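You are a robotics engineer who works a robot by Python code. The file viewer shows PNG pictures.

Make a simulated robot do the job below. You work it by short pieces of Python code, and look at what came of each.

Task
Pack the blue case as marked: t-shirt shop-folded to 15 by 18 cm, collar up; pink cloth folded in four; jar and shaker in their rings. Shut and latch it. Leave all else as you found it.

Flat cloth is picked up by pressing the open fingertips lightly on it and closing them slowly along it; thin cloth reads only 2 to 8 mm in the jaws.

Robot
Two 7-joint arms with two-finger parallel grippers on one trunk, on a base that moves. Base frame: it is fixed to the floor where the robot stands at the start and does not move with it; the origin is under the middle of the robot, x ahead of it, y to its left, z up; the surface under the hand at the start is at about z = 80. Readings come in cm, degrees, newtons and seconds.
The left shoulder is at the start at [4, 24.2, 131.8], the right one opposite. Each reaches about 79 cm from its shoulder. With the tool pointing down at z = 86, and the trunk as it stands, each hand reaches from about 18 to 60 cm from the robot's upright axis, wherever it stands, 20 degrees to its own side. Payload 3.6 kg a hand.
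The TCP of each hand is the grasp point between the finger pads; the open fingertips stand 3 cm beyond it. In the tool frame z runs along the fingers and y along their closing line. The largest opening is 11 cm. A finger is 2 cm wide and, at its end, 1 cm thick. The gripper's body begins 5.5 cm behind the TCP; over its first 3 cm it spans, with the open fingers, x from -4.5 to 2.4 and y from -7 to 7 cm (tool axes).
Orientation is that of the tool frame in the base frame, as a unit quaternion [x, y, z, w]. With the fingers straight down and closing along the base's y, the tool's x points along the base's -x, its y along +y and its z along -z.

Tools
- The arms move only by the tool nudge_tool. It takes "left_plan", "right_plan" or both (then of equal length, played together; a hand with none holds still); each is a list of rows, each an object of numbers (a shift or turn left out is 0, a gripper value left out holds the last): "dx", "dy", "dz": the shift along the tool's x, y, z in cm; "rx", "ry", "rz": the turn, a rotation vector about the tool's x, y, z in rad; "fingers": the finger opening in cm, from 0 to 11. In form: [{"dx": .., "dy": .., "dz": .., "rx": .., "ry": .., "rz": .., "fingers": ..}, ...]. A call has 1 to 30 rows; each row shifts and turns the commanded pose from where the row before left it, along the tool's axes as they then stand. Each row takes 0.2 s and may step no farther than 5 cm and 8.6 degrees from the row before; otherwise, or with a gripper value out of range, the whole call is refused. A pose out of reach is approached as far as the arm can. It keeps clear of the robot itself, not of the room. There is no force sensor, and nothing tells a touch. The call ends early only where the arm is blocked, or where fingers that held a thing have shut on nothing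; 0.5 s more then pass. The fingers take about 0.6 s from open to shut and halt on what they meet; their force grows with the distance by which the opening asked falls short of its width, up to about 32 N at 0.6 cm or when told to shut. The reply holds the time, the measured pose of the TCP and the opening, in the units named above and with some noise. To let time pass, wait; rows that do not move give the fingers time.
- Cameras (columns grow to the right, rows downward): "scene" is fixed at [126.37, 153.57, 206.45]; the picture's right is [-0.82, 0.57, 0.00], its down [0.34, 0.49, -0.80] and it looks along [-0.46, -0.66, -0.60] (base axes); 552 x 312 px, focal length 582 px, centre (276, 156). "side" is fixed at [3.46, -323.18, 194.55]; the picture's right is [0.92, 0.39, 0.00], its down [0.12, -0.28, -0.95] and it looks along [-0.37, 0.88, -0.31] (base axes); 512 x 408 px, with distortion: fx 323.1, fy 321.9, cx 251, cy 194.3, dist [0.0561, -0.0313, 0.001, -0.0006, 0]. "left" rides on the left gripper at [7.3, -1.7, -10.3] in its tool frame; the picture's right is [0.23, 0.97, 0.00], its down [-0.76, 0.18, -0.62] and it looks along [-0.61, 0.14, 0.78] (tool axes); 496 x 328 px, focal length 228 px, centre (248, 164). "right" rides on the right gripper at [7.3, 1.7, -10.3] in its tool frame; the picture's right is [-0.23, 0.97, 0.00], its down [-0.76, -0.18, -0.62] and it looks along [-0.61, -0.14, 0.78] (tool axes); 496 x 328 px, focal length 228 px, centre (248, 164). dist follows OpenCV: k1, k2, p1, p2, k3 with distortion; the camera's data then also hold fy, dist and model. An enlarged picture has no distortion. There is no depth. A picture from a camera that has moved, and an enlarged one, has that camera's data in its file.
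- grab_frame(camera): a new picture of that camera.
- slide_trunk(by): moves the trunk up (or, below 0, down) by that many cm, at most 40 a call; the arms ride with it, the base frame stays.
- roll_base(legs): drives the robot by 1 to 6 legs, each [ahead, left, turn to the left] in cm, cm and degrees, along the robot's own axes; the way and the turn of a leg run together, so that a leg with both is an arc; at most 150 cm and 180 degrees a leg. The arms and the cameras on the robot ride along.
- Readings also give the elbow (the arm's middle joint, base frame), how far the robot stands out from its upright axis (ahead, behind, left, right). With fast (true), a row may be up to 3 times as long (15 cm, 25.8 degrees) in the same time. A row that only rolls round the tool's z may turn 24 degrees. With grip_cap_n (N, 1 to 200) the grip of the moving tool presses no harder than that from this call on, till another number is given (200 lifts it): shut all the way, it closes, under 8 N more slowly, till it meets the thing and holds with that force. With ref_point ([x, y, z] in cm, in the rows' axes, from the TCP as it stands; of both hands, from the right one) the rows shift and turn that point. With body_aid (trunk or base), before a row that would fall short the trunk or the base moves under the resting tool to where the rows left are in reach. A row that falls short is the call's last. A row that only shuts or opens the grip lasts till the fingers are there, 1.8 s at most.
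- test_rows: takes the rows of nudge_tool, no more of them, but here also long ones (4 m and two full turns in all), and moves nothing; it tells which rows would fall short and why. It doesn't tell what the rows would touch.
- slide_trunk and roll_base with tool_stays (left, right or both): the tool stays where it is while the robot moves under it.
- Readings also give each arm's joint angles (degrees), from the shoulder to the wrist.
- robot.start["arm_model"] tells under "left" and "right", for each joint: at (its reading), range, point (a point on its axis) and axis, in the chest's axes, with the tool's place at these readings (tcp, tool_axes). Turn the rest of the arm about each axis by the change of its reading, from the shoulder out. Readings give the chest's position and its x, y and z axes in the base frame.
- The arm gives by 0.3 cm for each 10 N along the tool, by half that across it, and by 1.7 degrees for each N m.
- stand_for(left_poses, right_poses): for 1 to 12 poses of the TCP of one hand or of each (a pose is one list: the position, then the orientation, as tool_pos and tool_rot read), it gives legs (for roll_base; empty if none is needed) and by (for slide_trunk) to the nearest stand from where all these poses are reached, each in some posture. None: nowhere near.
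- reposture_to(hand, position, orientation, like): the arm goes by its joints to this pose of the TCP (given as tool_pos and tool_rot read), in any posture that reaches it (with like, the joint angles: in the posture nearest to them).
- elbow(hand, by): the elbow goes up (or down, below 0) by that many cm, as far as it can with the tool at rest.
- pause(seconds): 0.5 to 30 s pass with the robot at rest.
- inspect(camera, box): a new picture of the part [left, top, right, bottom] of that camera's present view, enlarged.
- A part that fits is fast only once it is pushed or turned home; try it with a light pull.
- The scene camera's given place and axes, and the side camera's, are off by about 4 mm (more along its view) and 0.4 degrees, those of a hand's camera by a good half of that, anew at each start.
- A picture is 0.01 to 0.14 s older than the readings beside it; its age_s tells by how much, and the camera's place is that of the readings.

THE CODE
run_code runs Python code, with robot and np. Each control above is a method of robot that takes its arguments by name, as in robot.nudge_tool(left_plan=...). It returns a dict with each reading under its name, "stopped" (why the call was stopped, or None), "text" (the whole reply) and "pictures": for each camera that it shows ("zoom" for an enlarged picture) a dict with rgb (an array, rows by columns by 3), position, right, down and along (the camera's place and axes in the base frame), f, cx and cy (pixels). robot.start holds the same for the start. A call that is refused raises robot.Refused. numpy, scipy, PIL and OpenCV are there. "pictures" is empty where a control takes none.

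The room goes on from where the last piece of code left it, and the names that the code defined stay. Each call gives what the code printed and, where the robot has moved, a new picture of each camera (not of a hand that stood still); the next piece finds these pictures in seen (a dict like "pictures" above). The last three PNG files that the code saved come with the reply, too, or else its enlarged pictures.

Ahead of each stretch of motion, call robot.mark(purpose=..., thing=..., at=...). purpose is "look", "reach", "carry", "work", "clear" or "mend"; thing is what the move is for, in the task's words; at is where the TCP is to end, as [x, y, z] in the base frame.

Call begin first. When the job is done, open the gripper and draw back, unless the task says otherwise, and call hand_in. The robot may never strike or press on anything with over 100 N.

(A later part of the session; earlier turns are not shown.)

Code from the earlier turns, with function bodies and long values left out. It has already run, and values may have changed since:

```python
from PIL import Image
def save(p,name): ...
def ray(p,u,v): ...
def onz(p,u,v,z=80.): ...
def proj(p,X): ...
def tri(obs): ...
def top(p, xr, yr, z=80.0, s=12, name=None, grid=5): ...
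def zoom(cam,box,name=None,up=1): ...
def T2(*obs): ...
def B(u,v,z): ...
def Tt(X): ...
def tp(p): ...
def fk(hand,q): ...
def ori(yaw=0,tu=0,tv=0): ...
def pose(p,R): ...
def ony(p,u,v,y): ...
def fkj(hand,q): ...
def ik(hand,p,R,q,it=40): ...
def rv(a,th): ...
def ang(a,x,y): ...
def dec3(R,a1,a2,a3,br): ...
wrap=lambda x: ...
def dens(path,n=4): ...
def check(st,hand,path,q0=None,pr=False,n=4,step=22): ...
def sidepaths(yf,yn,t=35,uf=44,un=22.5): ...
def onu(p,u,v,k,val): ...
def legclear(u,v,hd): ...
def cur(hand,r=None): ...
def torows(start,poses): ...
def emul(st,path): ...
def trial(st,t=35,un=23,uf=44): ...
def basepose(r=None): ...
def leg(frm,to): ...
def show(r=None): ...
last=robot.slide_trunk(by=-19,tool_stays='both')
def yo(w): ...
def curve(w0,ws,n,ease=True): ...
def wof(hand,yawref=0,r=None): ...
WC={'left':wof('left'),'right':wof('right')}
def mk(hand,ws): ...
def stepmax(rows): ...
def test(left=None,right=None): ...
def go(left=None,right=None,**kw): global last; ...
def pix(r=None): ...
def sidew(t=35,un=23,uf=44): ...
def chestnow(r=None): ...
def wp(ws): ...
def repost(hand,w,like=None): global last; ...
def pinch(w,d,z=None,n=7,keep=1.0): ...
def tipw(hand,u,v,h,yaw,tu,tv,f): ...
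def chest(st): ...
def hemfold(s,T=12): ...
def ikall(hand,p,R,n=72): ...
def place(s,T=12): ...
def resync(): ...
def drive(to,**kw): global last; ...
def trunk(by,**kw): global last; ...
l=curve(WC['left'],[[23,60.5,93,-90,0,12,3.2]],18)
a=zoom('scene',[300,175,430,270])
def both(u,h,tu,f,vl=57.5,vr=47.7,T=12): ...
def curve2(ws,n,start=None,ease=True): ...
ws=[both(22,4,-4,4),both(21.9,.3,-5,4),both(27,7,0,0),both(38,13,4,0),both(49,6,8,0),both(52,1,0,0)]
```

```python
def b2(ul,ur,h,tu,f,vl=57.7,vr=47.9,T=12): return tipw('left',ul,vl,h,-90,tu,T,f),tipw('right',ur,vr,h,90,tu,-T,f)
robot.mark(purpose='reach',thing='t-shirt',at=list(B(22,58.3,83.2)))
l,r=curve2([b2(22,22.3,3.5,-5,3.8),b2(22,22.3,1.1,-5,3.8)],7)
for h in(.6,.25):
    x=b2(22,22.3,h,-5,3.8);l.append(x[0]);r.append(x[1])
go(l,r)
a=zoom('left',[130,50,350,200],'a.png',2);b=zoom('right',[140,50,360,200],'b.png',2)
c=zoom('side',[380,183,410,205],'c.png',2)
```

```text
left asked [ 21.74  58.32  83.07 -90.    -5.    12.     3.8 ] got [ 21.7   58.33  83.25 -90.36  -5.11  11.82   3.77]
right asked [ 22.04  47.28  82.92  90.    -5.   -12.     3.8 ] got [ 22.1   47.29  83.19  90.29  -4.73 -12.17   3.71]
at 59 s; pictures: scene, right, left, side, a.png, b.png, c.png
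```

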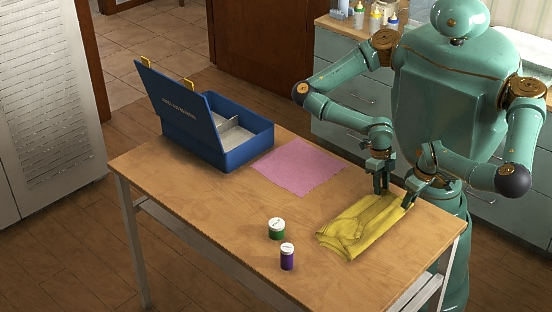

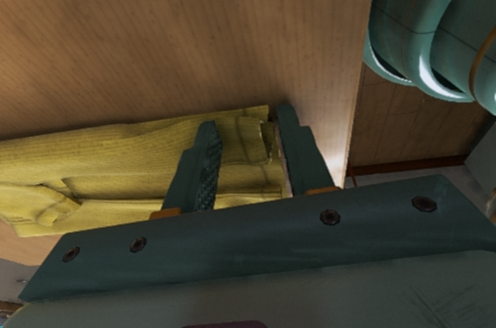

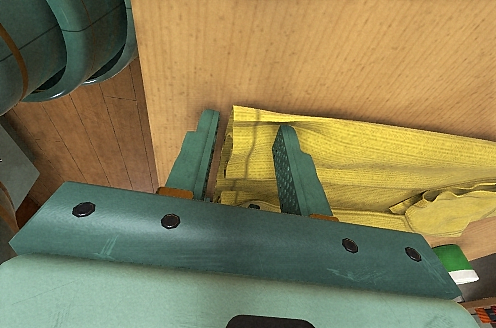

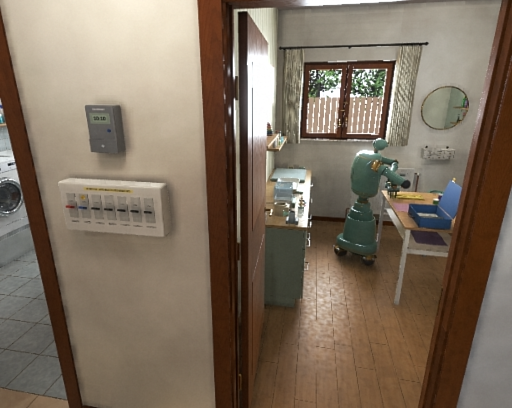

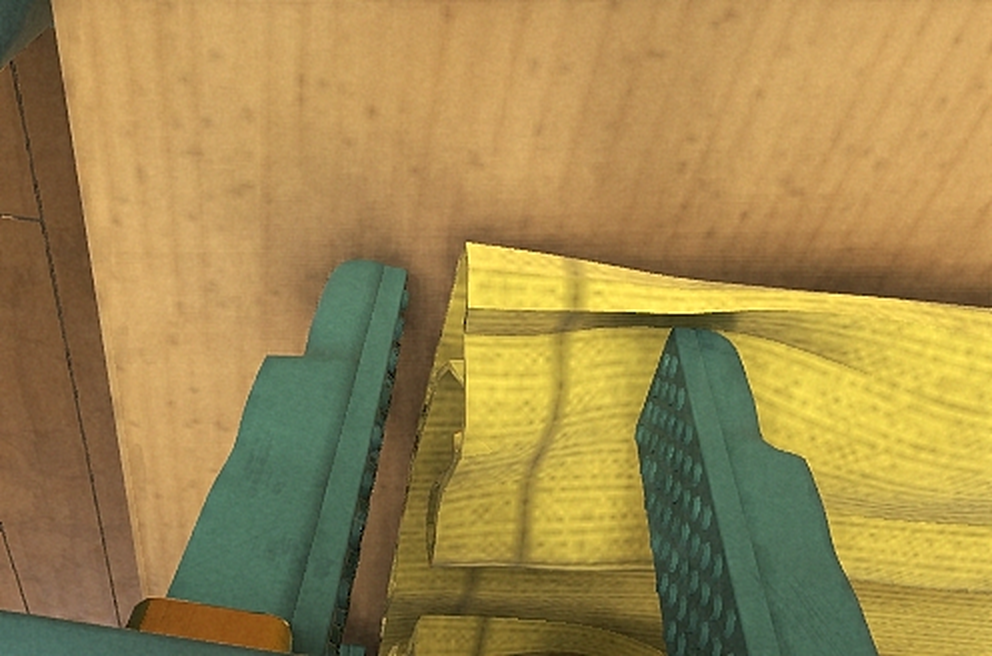

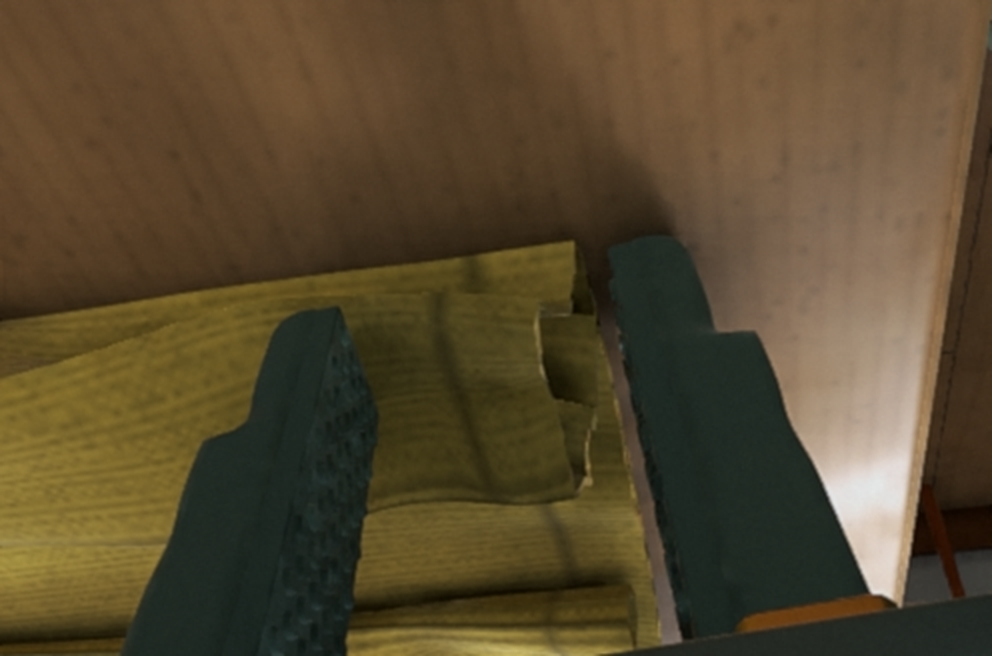

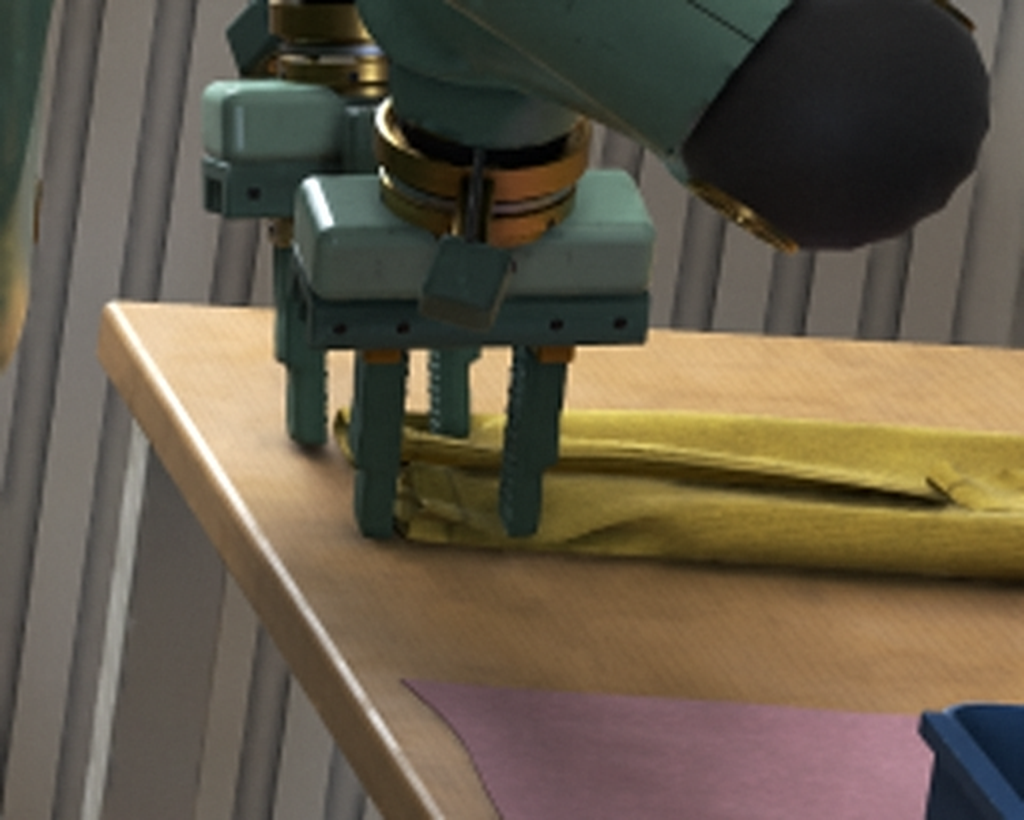

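```python
def pinch2(w,sgn,dz=0.,n=7,keep=1.0,wend=.7):
    "close slowly while the finger on the side sgn (along u or v, table axes) stays put"
    y=yo(w)[:,1];y=y*np.sign(y@np.array(sgn,float));g=w[6];out=[]
    for k in range(1,n+1):
        f=max(0.,g*(1-k/n));s=keep*(g-max(f,wend))/2
        out.append([*(np.array(w[:3])+y*s+[0,0,dz]),w[3],w[4],w[5],f])
    return out+[out[-1]]
go(pinch2(WC['left'],(1,0,0),.03),pinch2(WC['right'],(1,0,0),.1))
a=zoom('left',[130,50,350,200],'a.png',2);b=zoom('right',[140,50,360,200],'b.png',2)
c=zoom('side',[380,183,410,205],'c.png',2)
```

```text
left asked [ 23.28  58.34  83.24 -90.    -5.    12.     0.  ] got [ 23.19  58.34  83.33 -90.04  -4.98  11.78   0.34]
right asked [ 23.58  47.26  83.16  90.    -5.   -12.     0.  ] got [ 23.6   47.32  83.22  90.05  -5.01 -12.22   0.53]
at 66 s; pictures: scene, right, left, side, a.png, b.png, c.png
```

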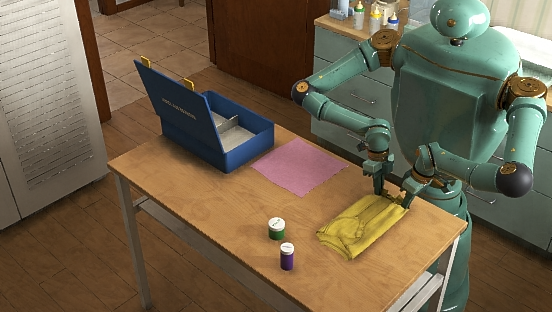

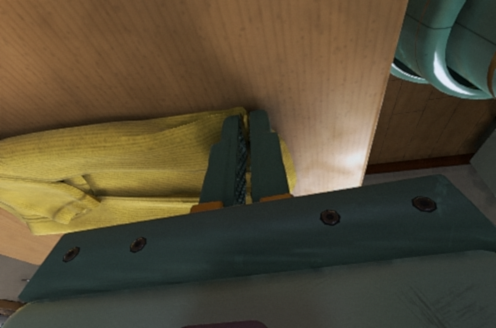

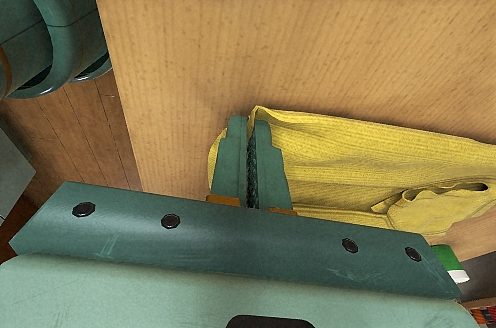

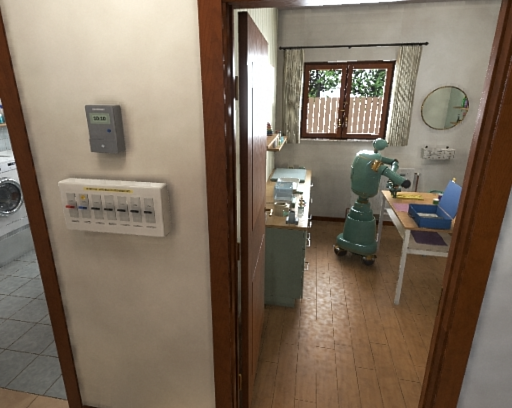

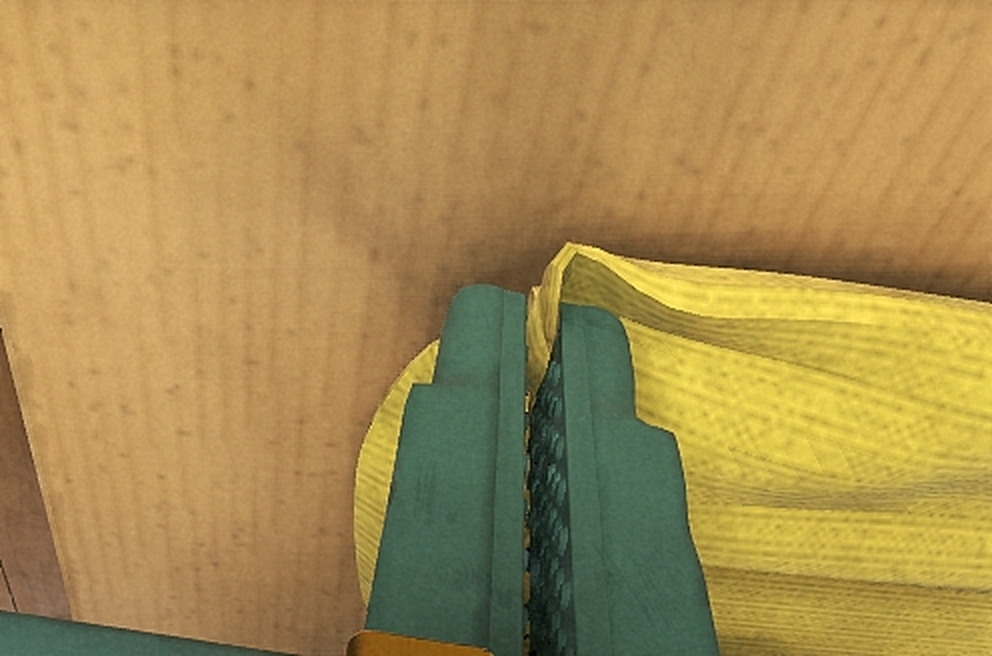

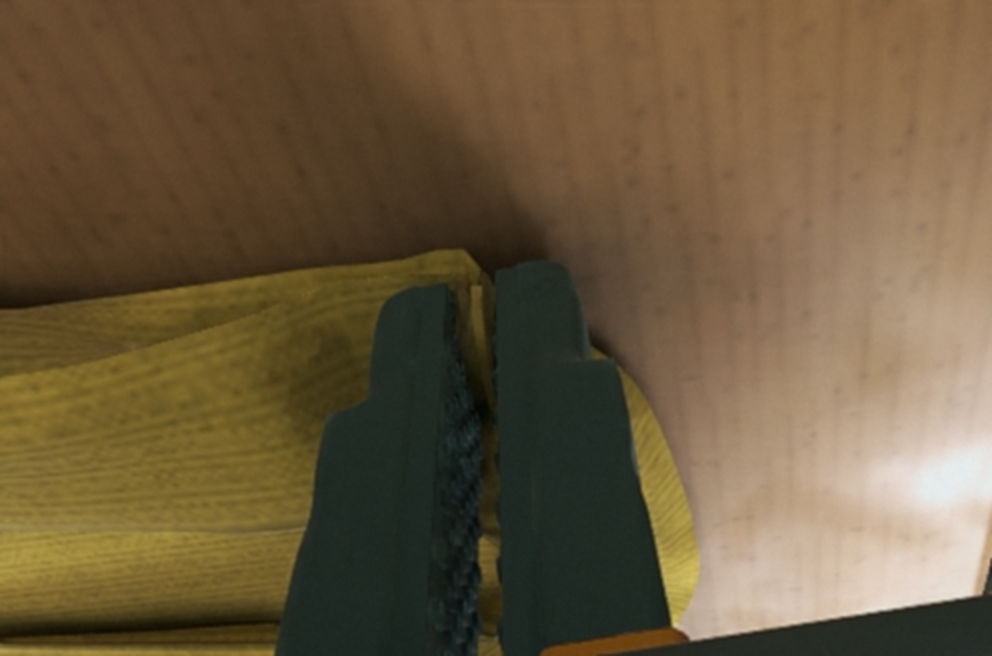

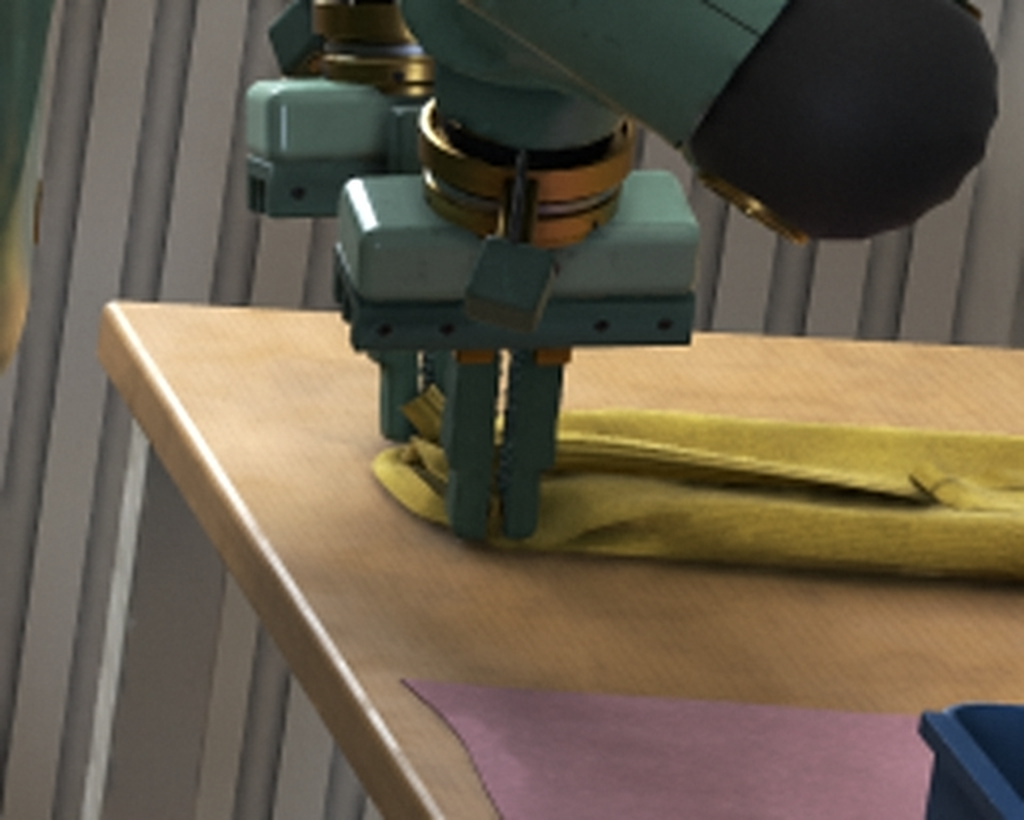

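```python
def b3(u,h,tu,f,T=12,dv=0): return b2(u,u+.3,h,tu,f,57.7+dv,47.9-dv,T)
robot.mark(purpose='work',thing='t-shirt',at=list(B(46,52.8,91)))
l,r=curve2([b3(25,4,-3,0),b3(30.5,9.8,3,0),b3(38,11.5,10,0),b3(44.5,9,16,0)],15)
l2,r2=curve2([b3(48,5.6,19,0),b3(49.5,2.8,20,0)],6,(l[-1],r[-1]))
test(l+l2,r+r2)
go(l,r)
a=zoom('scene',[290,160,450,280],'a.png',2)
c=zoom('side',[385,175,425,207],'c.png',2)
```

```text
[array([2.2, 1.9]), array([2.2, 1.9])] left hand would fall short: row 21 (row 21: the arm is stretched; short by 1.2 cm and 0.0 degrees; the last pose is in reach with the trunk moved by -10.0 cm; with body_aid the robot looks for a place from which the rows are in reach)
right hand would fall short: row 21 (row 21: the arm is stretched; short by 1.0 cm and 0.0 degrees; the last pose is in reach with the trunk moved by -10.0 cm; with body_aid the robot looks for a place from which the rows are in reach)
left asked [ 45.32  58.32  91.72 -90.    16.    12.     0.  ] got [ 45.16  58.26  91.78 -89.85  15.74  12.23   0.34]
right asked [ 45.62  47.28  91.57  90.    16.   -12.     0.  ] got [ 45.62  47.27  91.56  90.06  15.87 -12.02   0.5 ]
at 70 s; pictures: scene, right, left, side, a.png, c.png
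```

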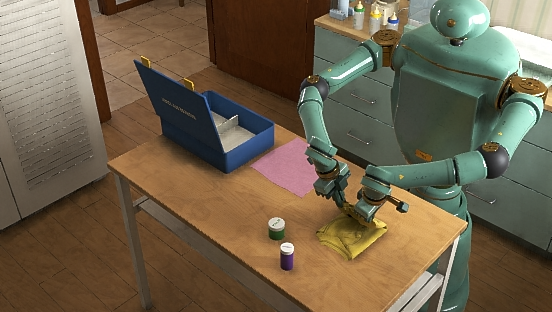

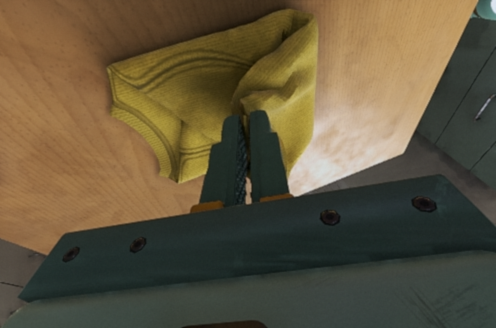

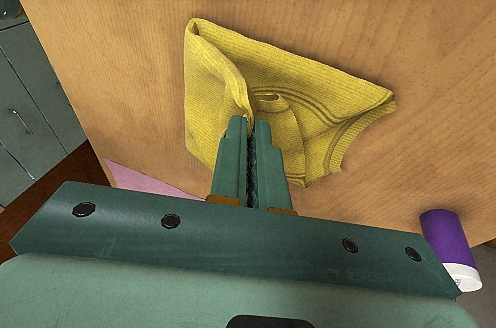

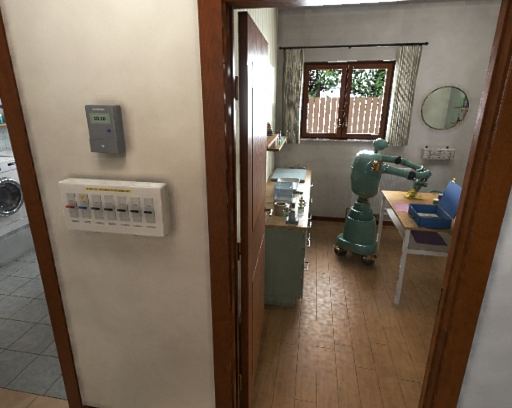

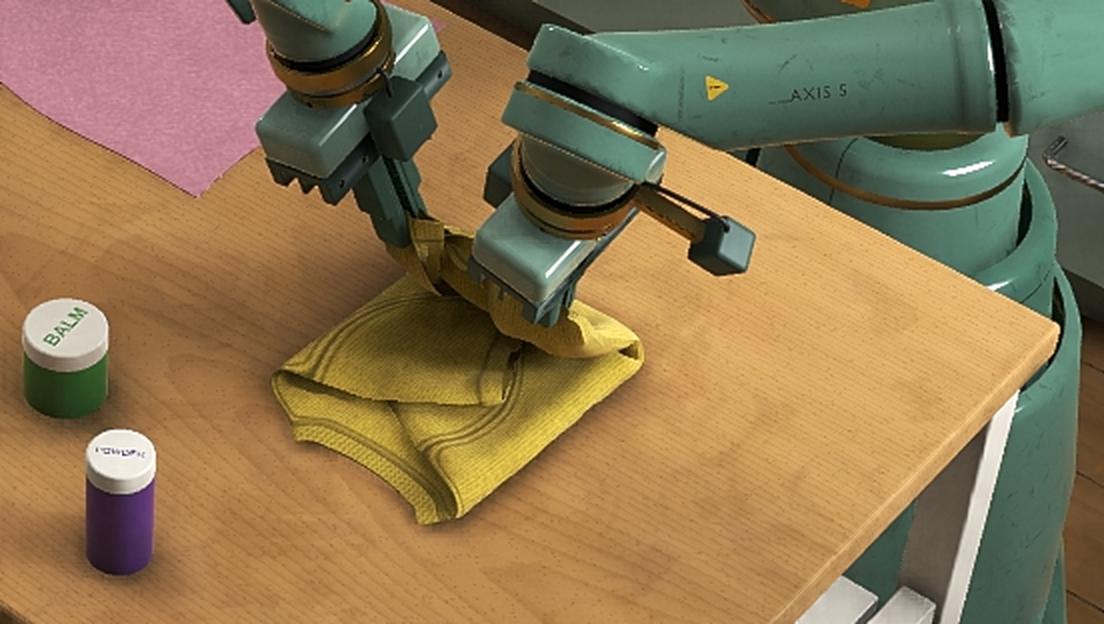

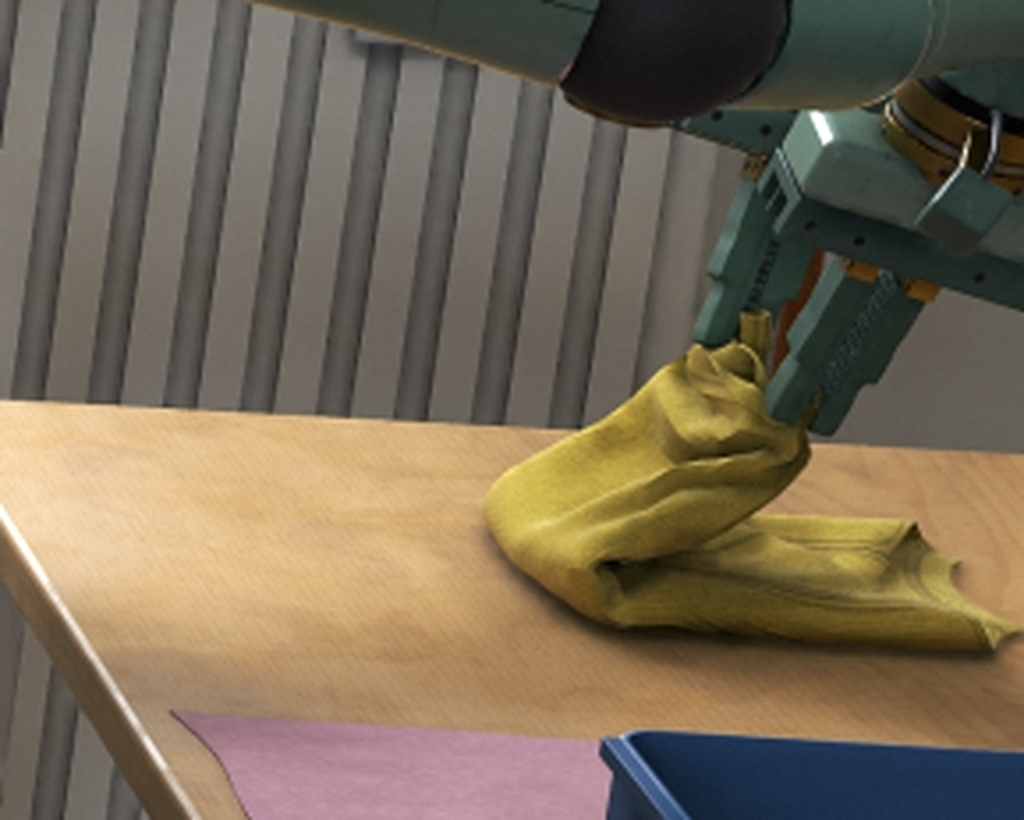

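```python
top(tp(seen['left']),(28,62),(38,68),81,22,'a.png');top(tp(seen['right']),(28,62),(38,68),81,22,'b.png')
a=zoom('scene',[290,160,450,280]);top(tp(a),(28,62),(38,68),81,22,'c.png')
```

```text
at 70 s; pictures: a.png, b.png, c.png
```

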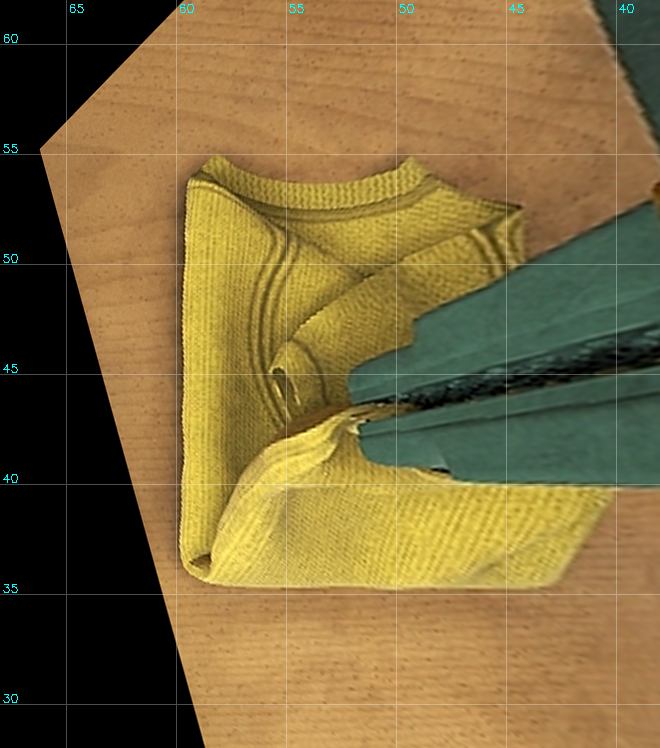

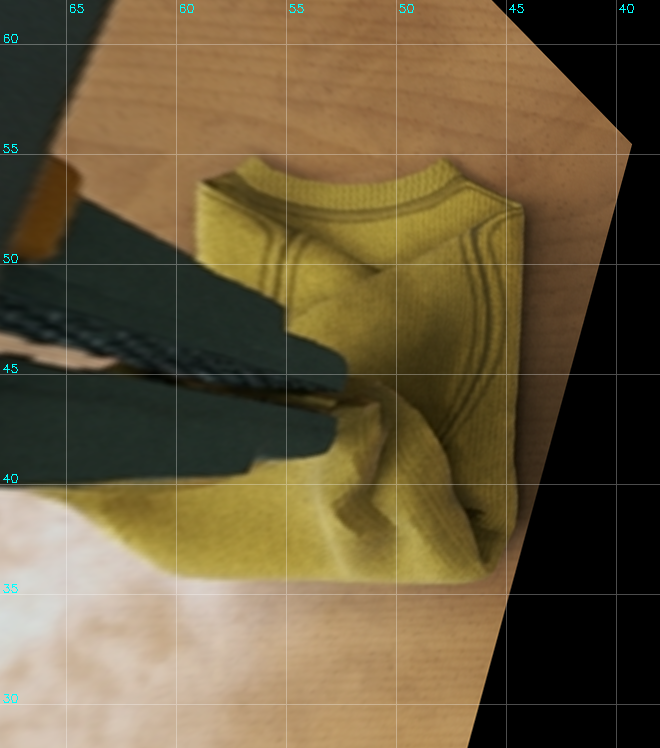

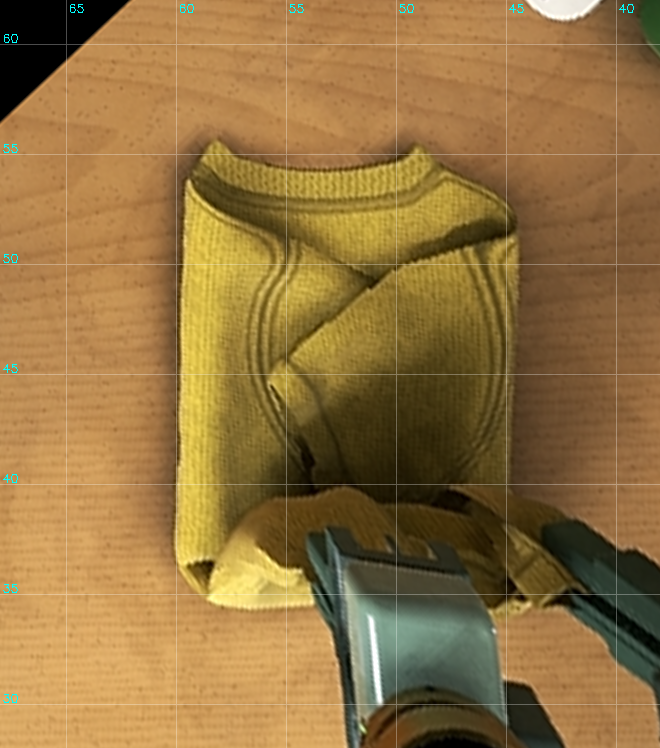

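```python
robot.mark(purpose='work',thing='t-shirt',at=list(B(50.5,52.8,85.3)))
l,r=curve2([b3(47.8,5.6,16,0),b3(49.6,2.6,14,0)],6)
x=[b3(49.6,2.6,13,1.3),b3(49.7,2.6,11,2.4)]
l2,r2=curve2([b3(51,2.3,4,2.4),b3(53.8,2.1,-2,2.0),b3(54.3,3.0,-3,2.4),b3(53.2,5,0,4.6)],11,x[-1])
L=l+[w[0] for w in x]+l2;R_=r+[w[1] for w in x]+r2
test(L,R_)
```

```text
[array([1.6, 2.3]), array([1.6, 2.3])] every row is in reach
at 70 s; pictures: scene, side
```

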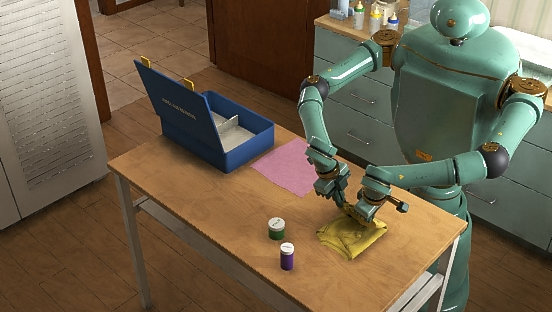

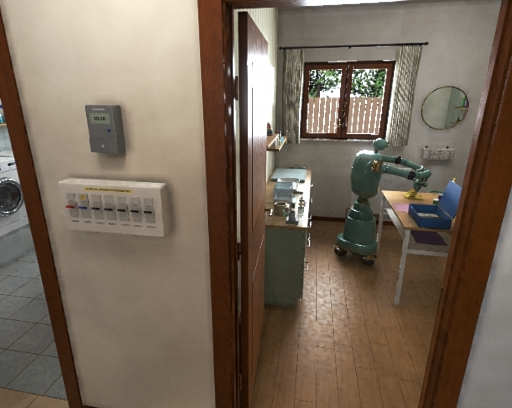

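```python
go(L,R_)
def look2(ur=(28,62),vr=(38,68),z=81.5):
    im=np.concatenate([top(tp(seen2[h]),ur,vr,z,18) for h in('left','right')],1);Image.fromarray(im).save('a.png')
seen2={h:robot.grab_frame(camera=h)['pictures'][h] for h in('left','right')};look2()
a=zoom('scene',[300,190,410,270],'b.png',2)
c=zoom('side',[393,180,425,205],'c.png',2)
```

```text
left asked [ 53.2   58.32  87.83 -90.     0.    12.     4.6 ] got [ 53.11  58.24  87.96 -89.97  -0.47  12.04   4.58]
right asked [ 53.5   47.28  87.68  90.     0.   -12.     4.6 ] got [ 53.51  47.29  87.6   90.03  -0.26 -12.05   4.61]
at 74 s; pictures: scene, right, left, side, a.png, b.png, c.png
```

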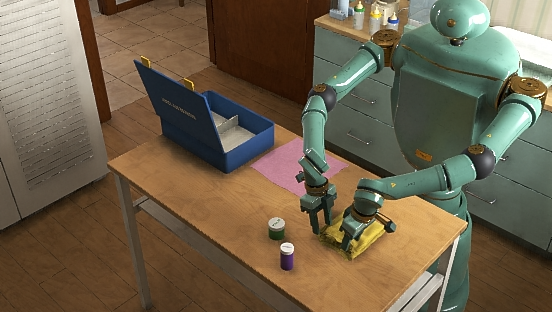

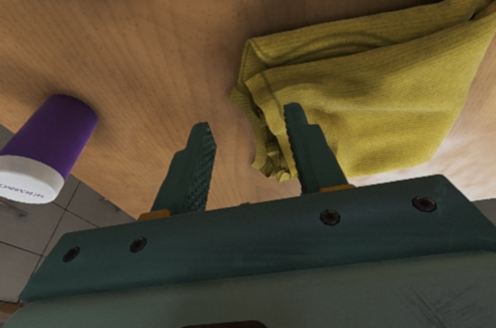

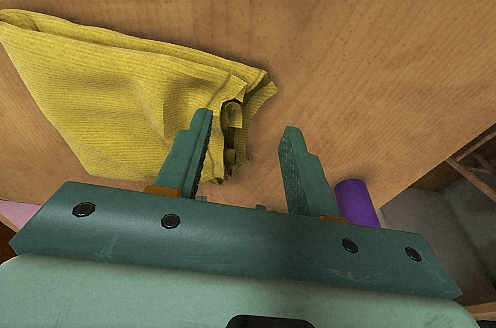

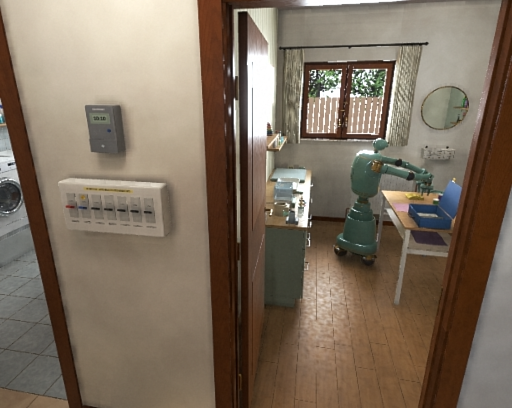

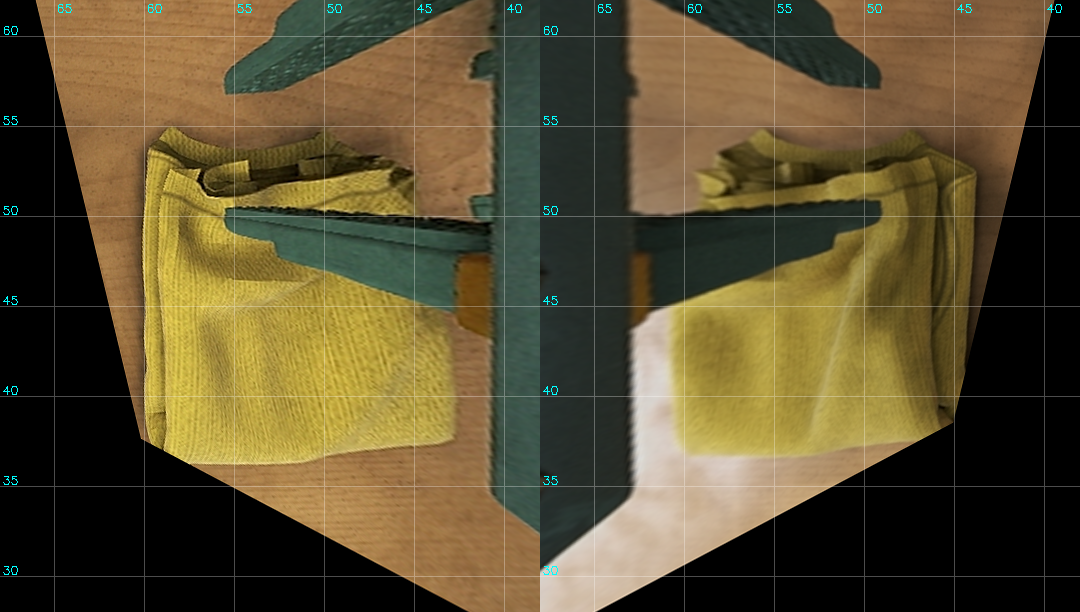

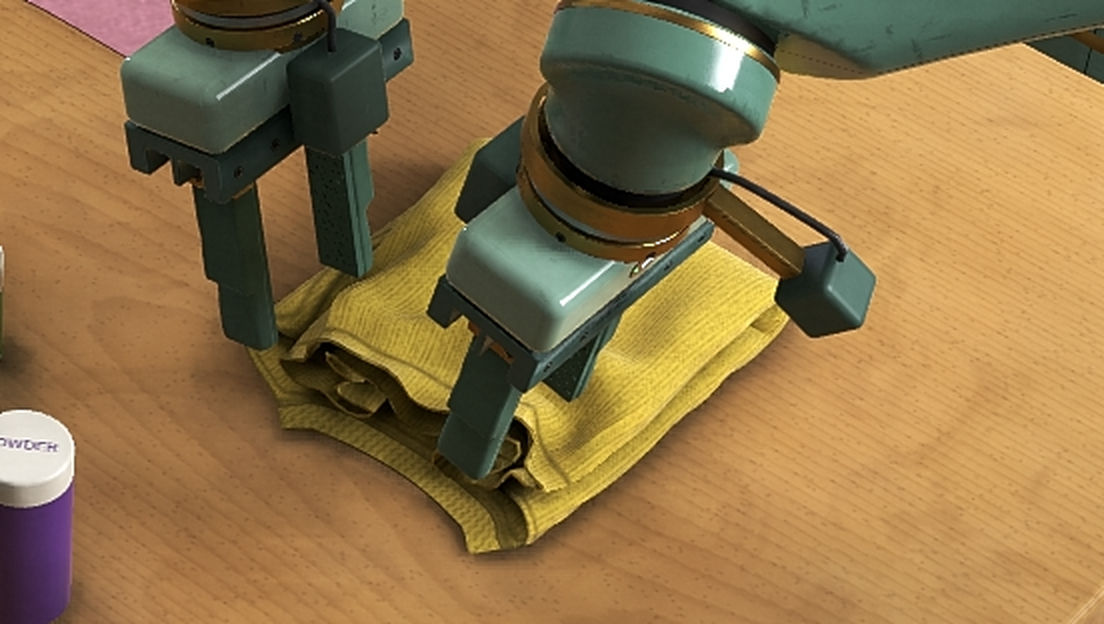

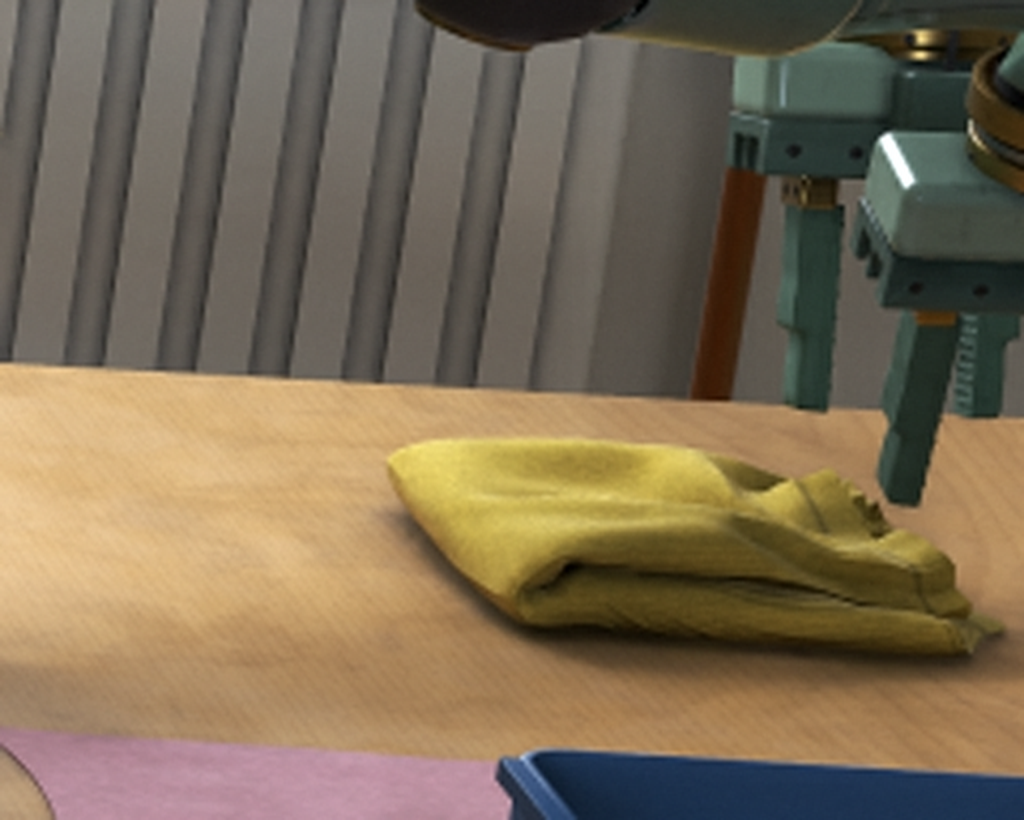

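```python
def b4(h,tu): return tipw('left',52.5,57.5,h,-90,tu,12,5.8),tipw('right',52.7,47.6,h,90,tu,-12,5.2)
l,r=curve2([b4(3.6,5),b4(1.5,7)],5)
for h in(.95,.6):
    x=b4(h,7);l.append(x[0]);r.append(x[1])
test(l+[b4(.3,7)[0]],r+[b4(.3,7)[1]])
```

```text
[array([0.9, 2.1]), array([0.9, 2.1])] every row is in reach
at 74 s; pictures: scene, side
```

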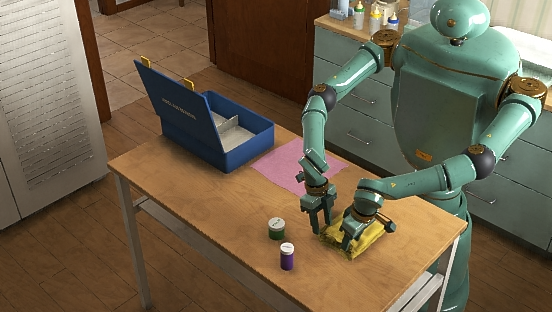

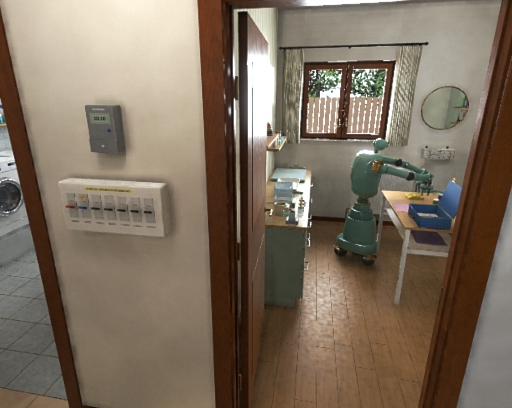

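```python
robot.mark(purpose='reach',thing='t-shirt',at=list(B(52.9,58.1,83.4)))
x=b4(.5,7);l[-1]=x[0];r[-1]=x[1]
go(l,r)
a=zoom('left',[130,40,350,190],'a.png',2);b=zoom('right',[140,40,360,190],'b.png',2)
c=zoom('side',[400,183,425,205],'c.png',2)
```

```text
left asked [ 52.86  58.12  83.31 -90.     7.    12.     5.8 ] got [ 52.8   58.    83.41 -90.11   6.66  12.2    5.68]
right asked [ 53.06  46.98  83.16  90.     7.   -12.     5.2 ] got [ 53.05  46.96  83.14  90.3    6.89 -11.88   5.19]
at 76 s; pictures: scene, right, left, side, a.png, b.png, c.png
```

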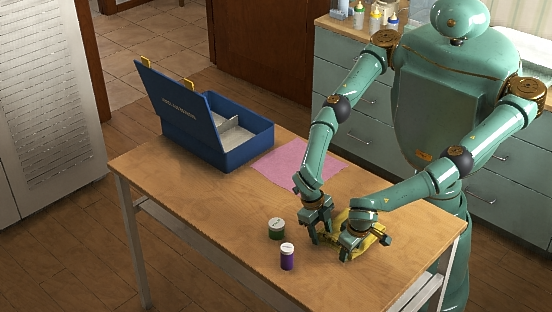

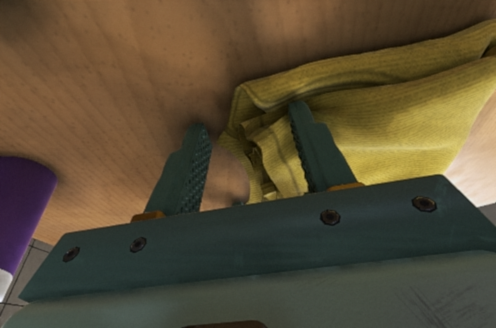

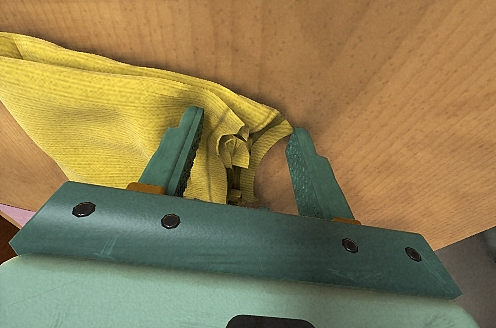

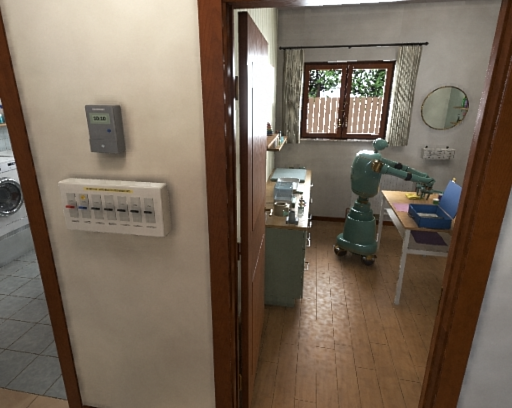

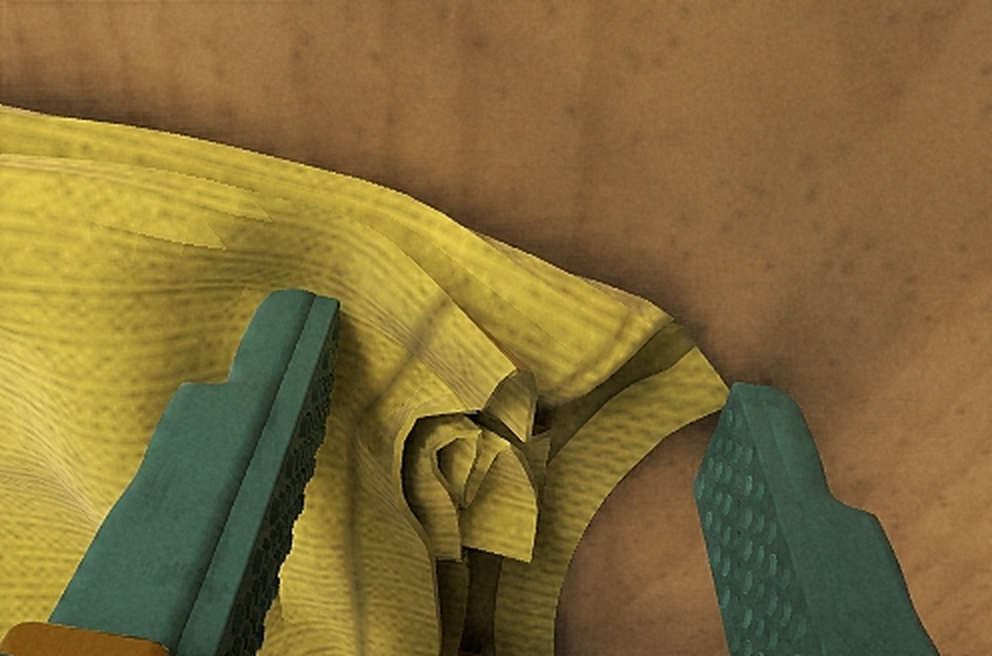

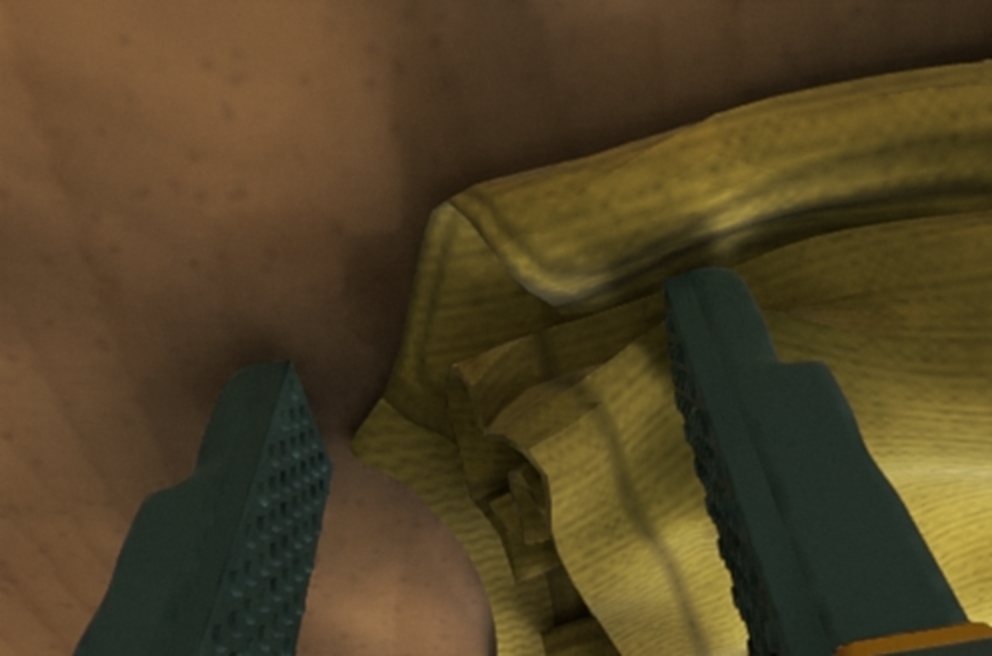

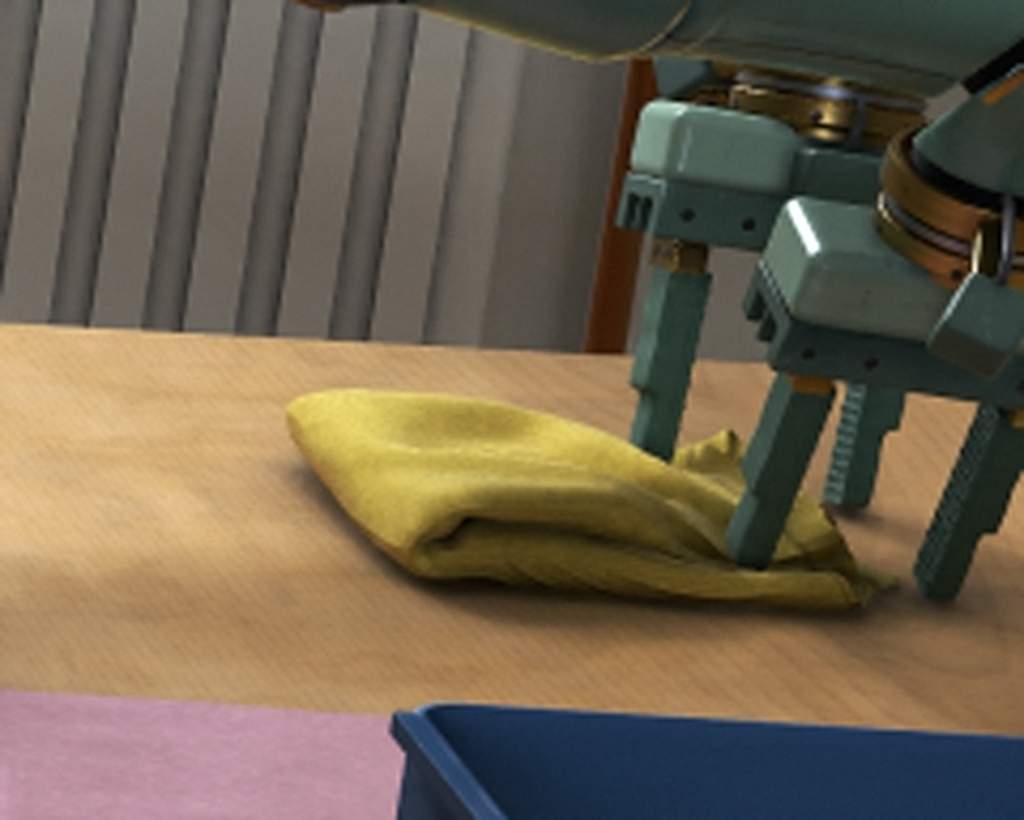

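```python
def pinch3(w,out_dir,dz,tilt_end,n=9,wend=.9):
    R=yo(w);y=R[:,1]*np.sign(R[:,1]@np.array(out_dir,float));g=w[6]
    P=np.array(w[:3])+3*R[:,2]-y*g/2+[0,0,dz];rows=[]
    for k in range(0,n+1):
        f=g*(1-k/n);q=list(w);q[4]=w[4]+(tilt_end[0]-w[4])*k/n;q[5]=w[5]+(tilt_end[1]-w[5])*k/n
        R=yo(q);y=R[:,1]*np.sign(R[:,1]@np.array(out_dir,float))
        rows.append([*(P+y*max(f,wend)/2-3*R[:,2]),q[3],q[4],q[5],f])
    return rows+[rows[-1]]
l=pinch3(WC['left'],(1,0,0),-.25,(12,12));r=pinch3(WC['right'],(1,0,0),-.17,(12,-12))
test(l,r)
go(l,r)
a=zoom('left',[130,40,350,190],'a.png',2);b=zoom('right',[140,40,360,190],'b.png',2)
c=zoom('scene',[300,200,400,270],'c.png',2)
```

```text
[array([0.3, 0.6]), array([0.3, 0.6])] every row is in reach
left asked [ 50.68  58.15  83.28 -90.    12.    12.     0.  ] got [ 50.72  57.9   83.49 -90.06  11.97  12.09   0.8 ]
right asked [ 51.18  46.96  83.17  90.    12.   -12.     0.  ] got [ 51.18  47.04  83.18  90.1   11.85 -12.01   0.43]
at 79 s; pictures: scene, right, left, side, a.png, b.png, c.png
```

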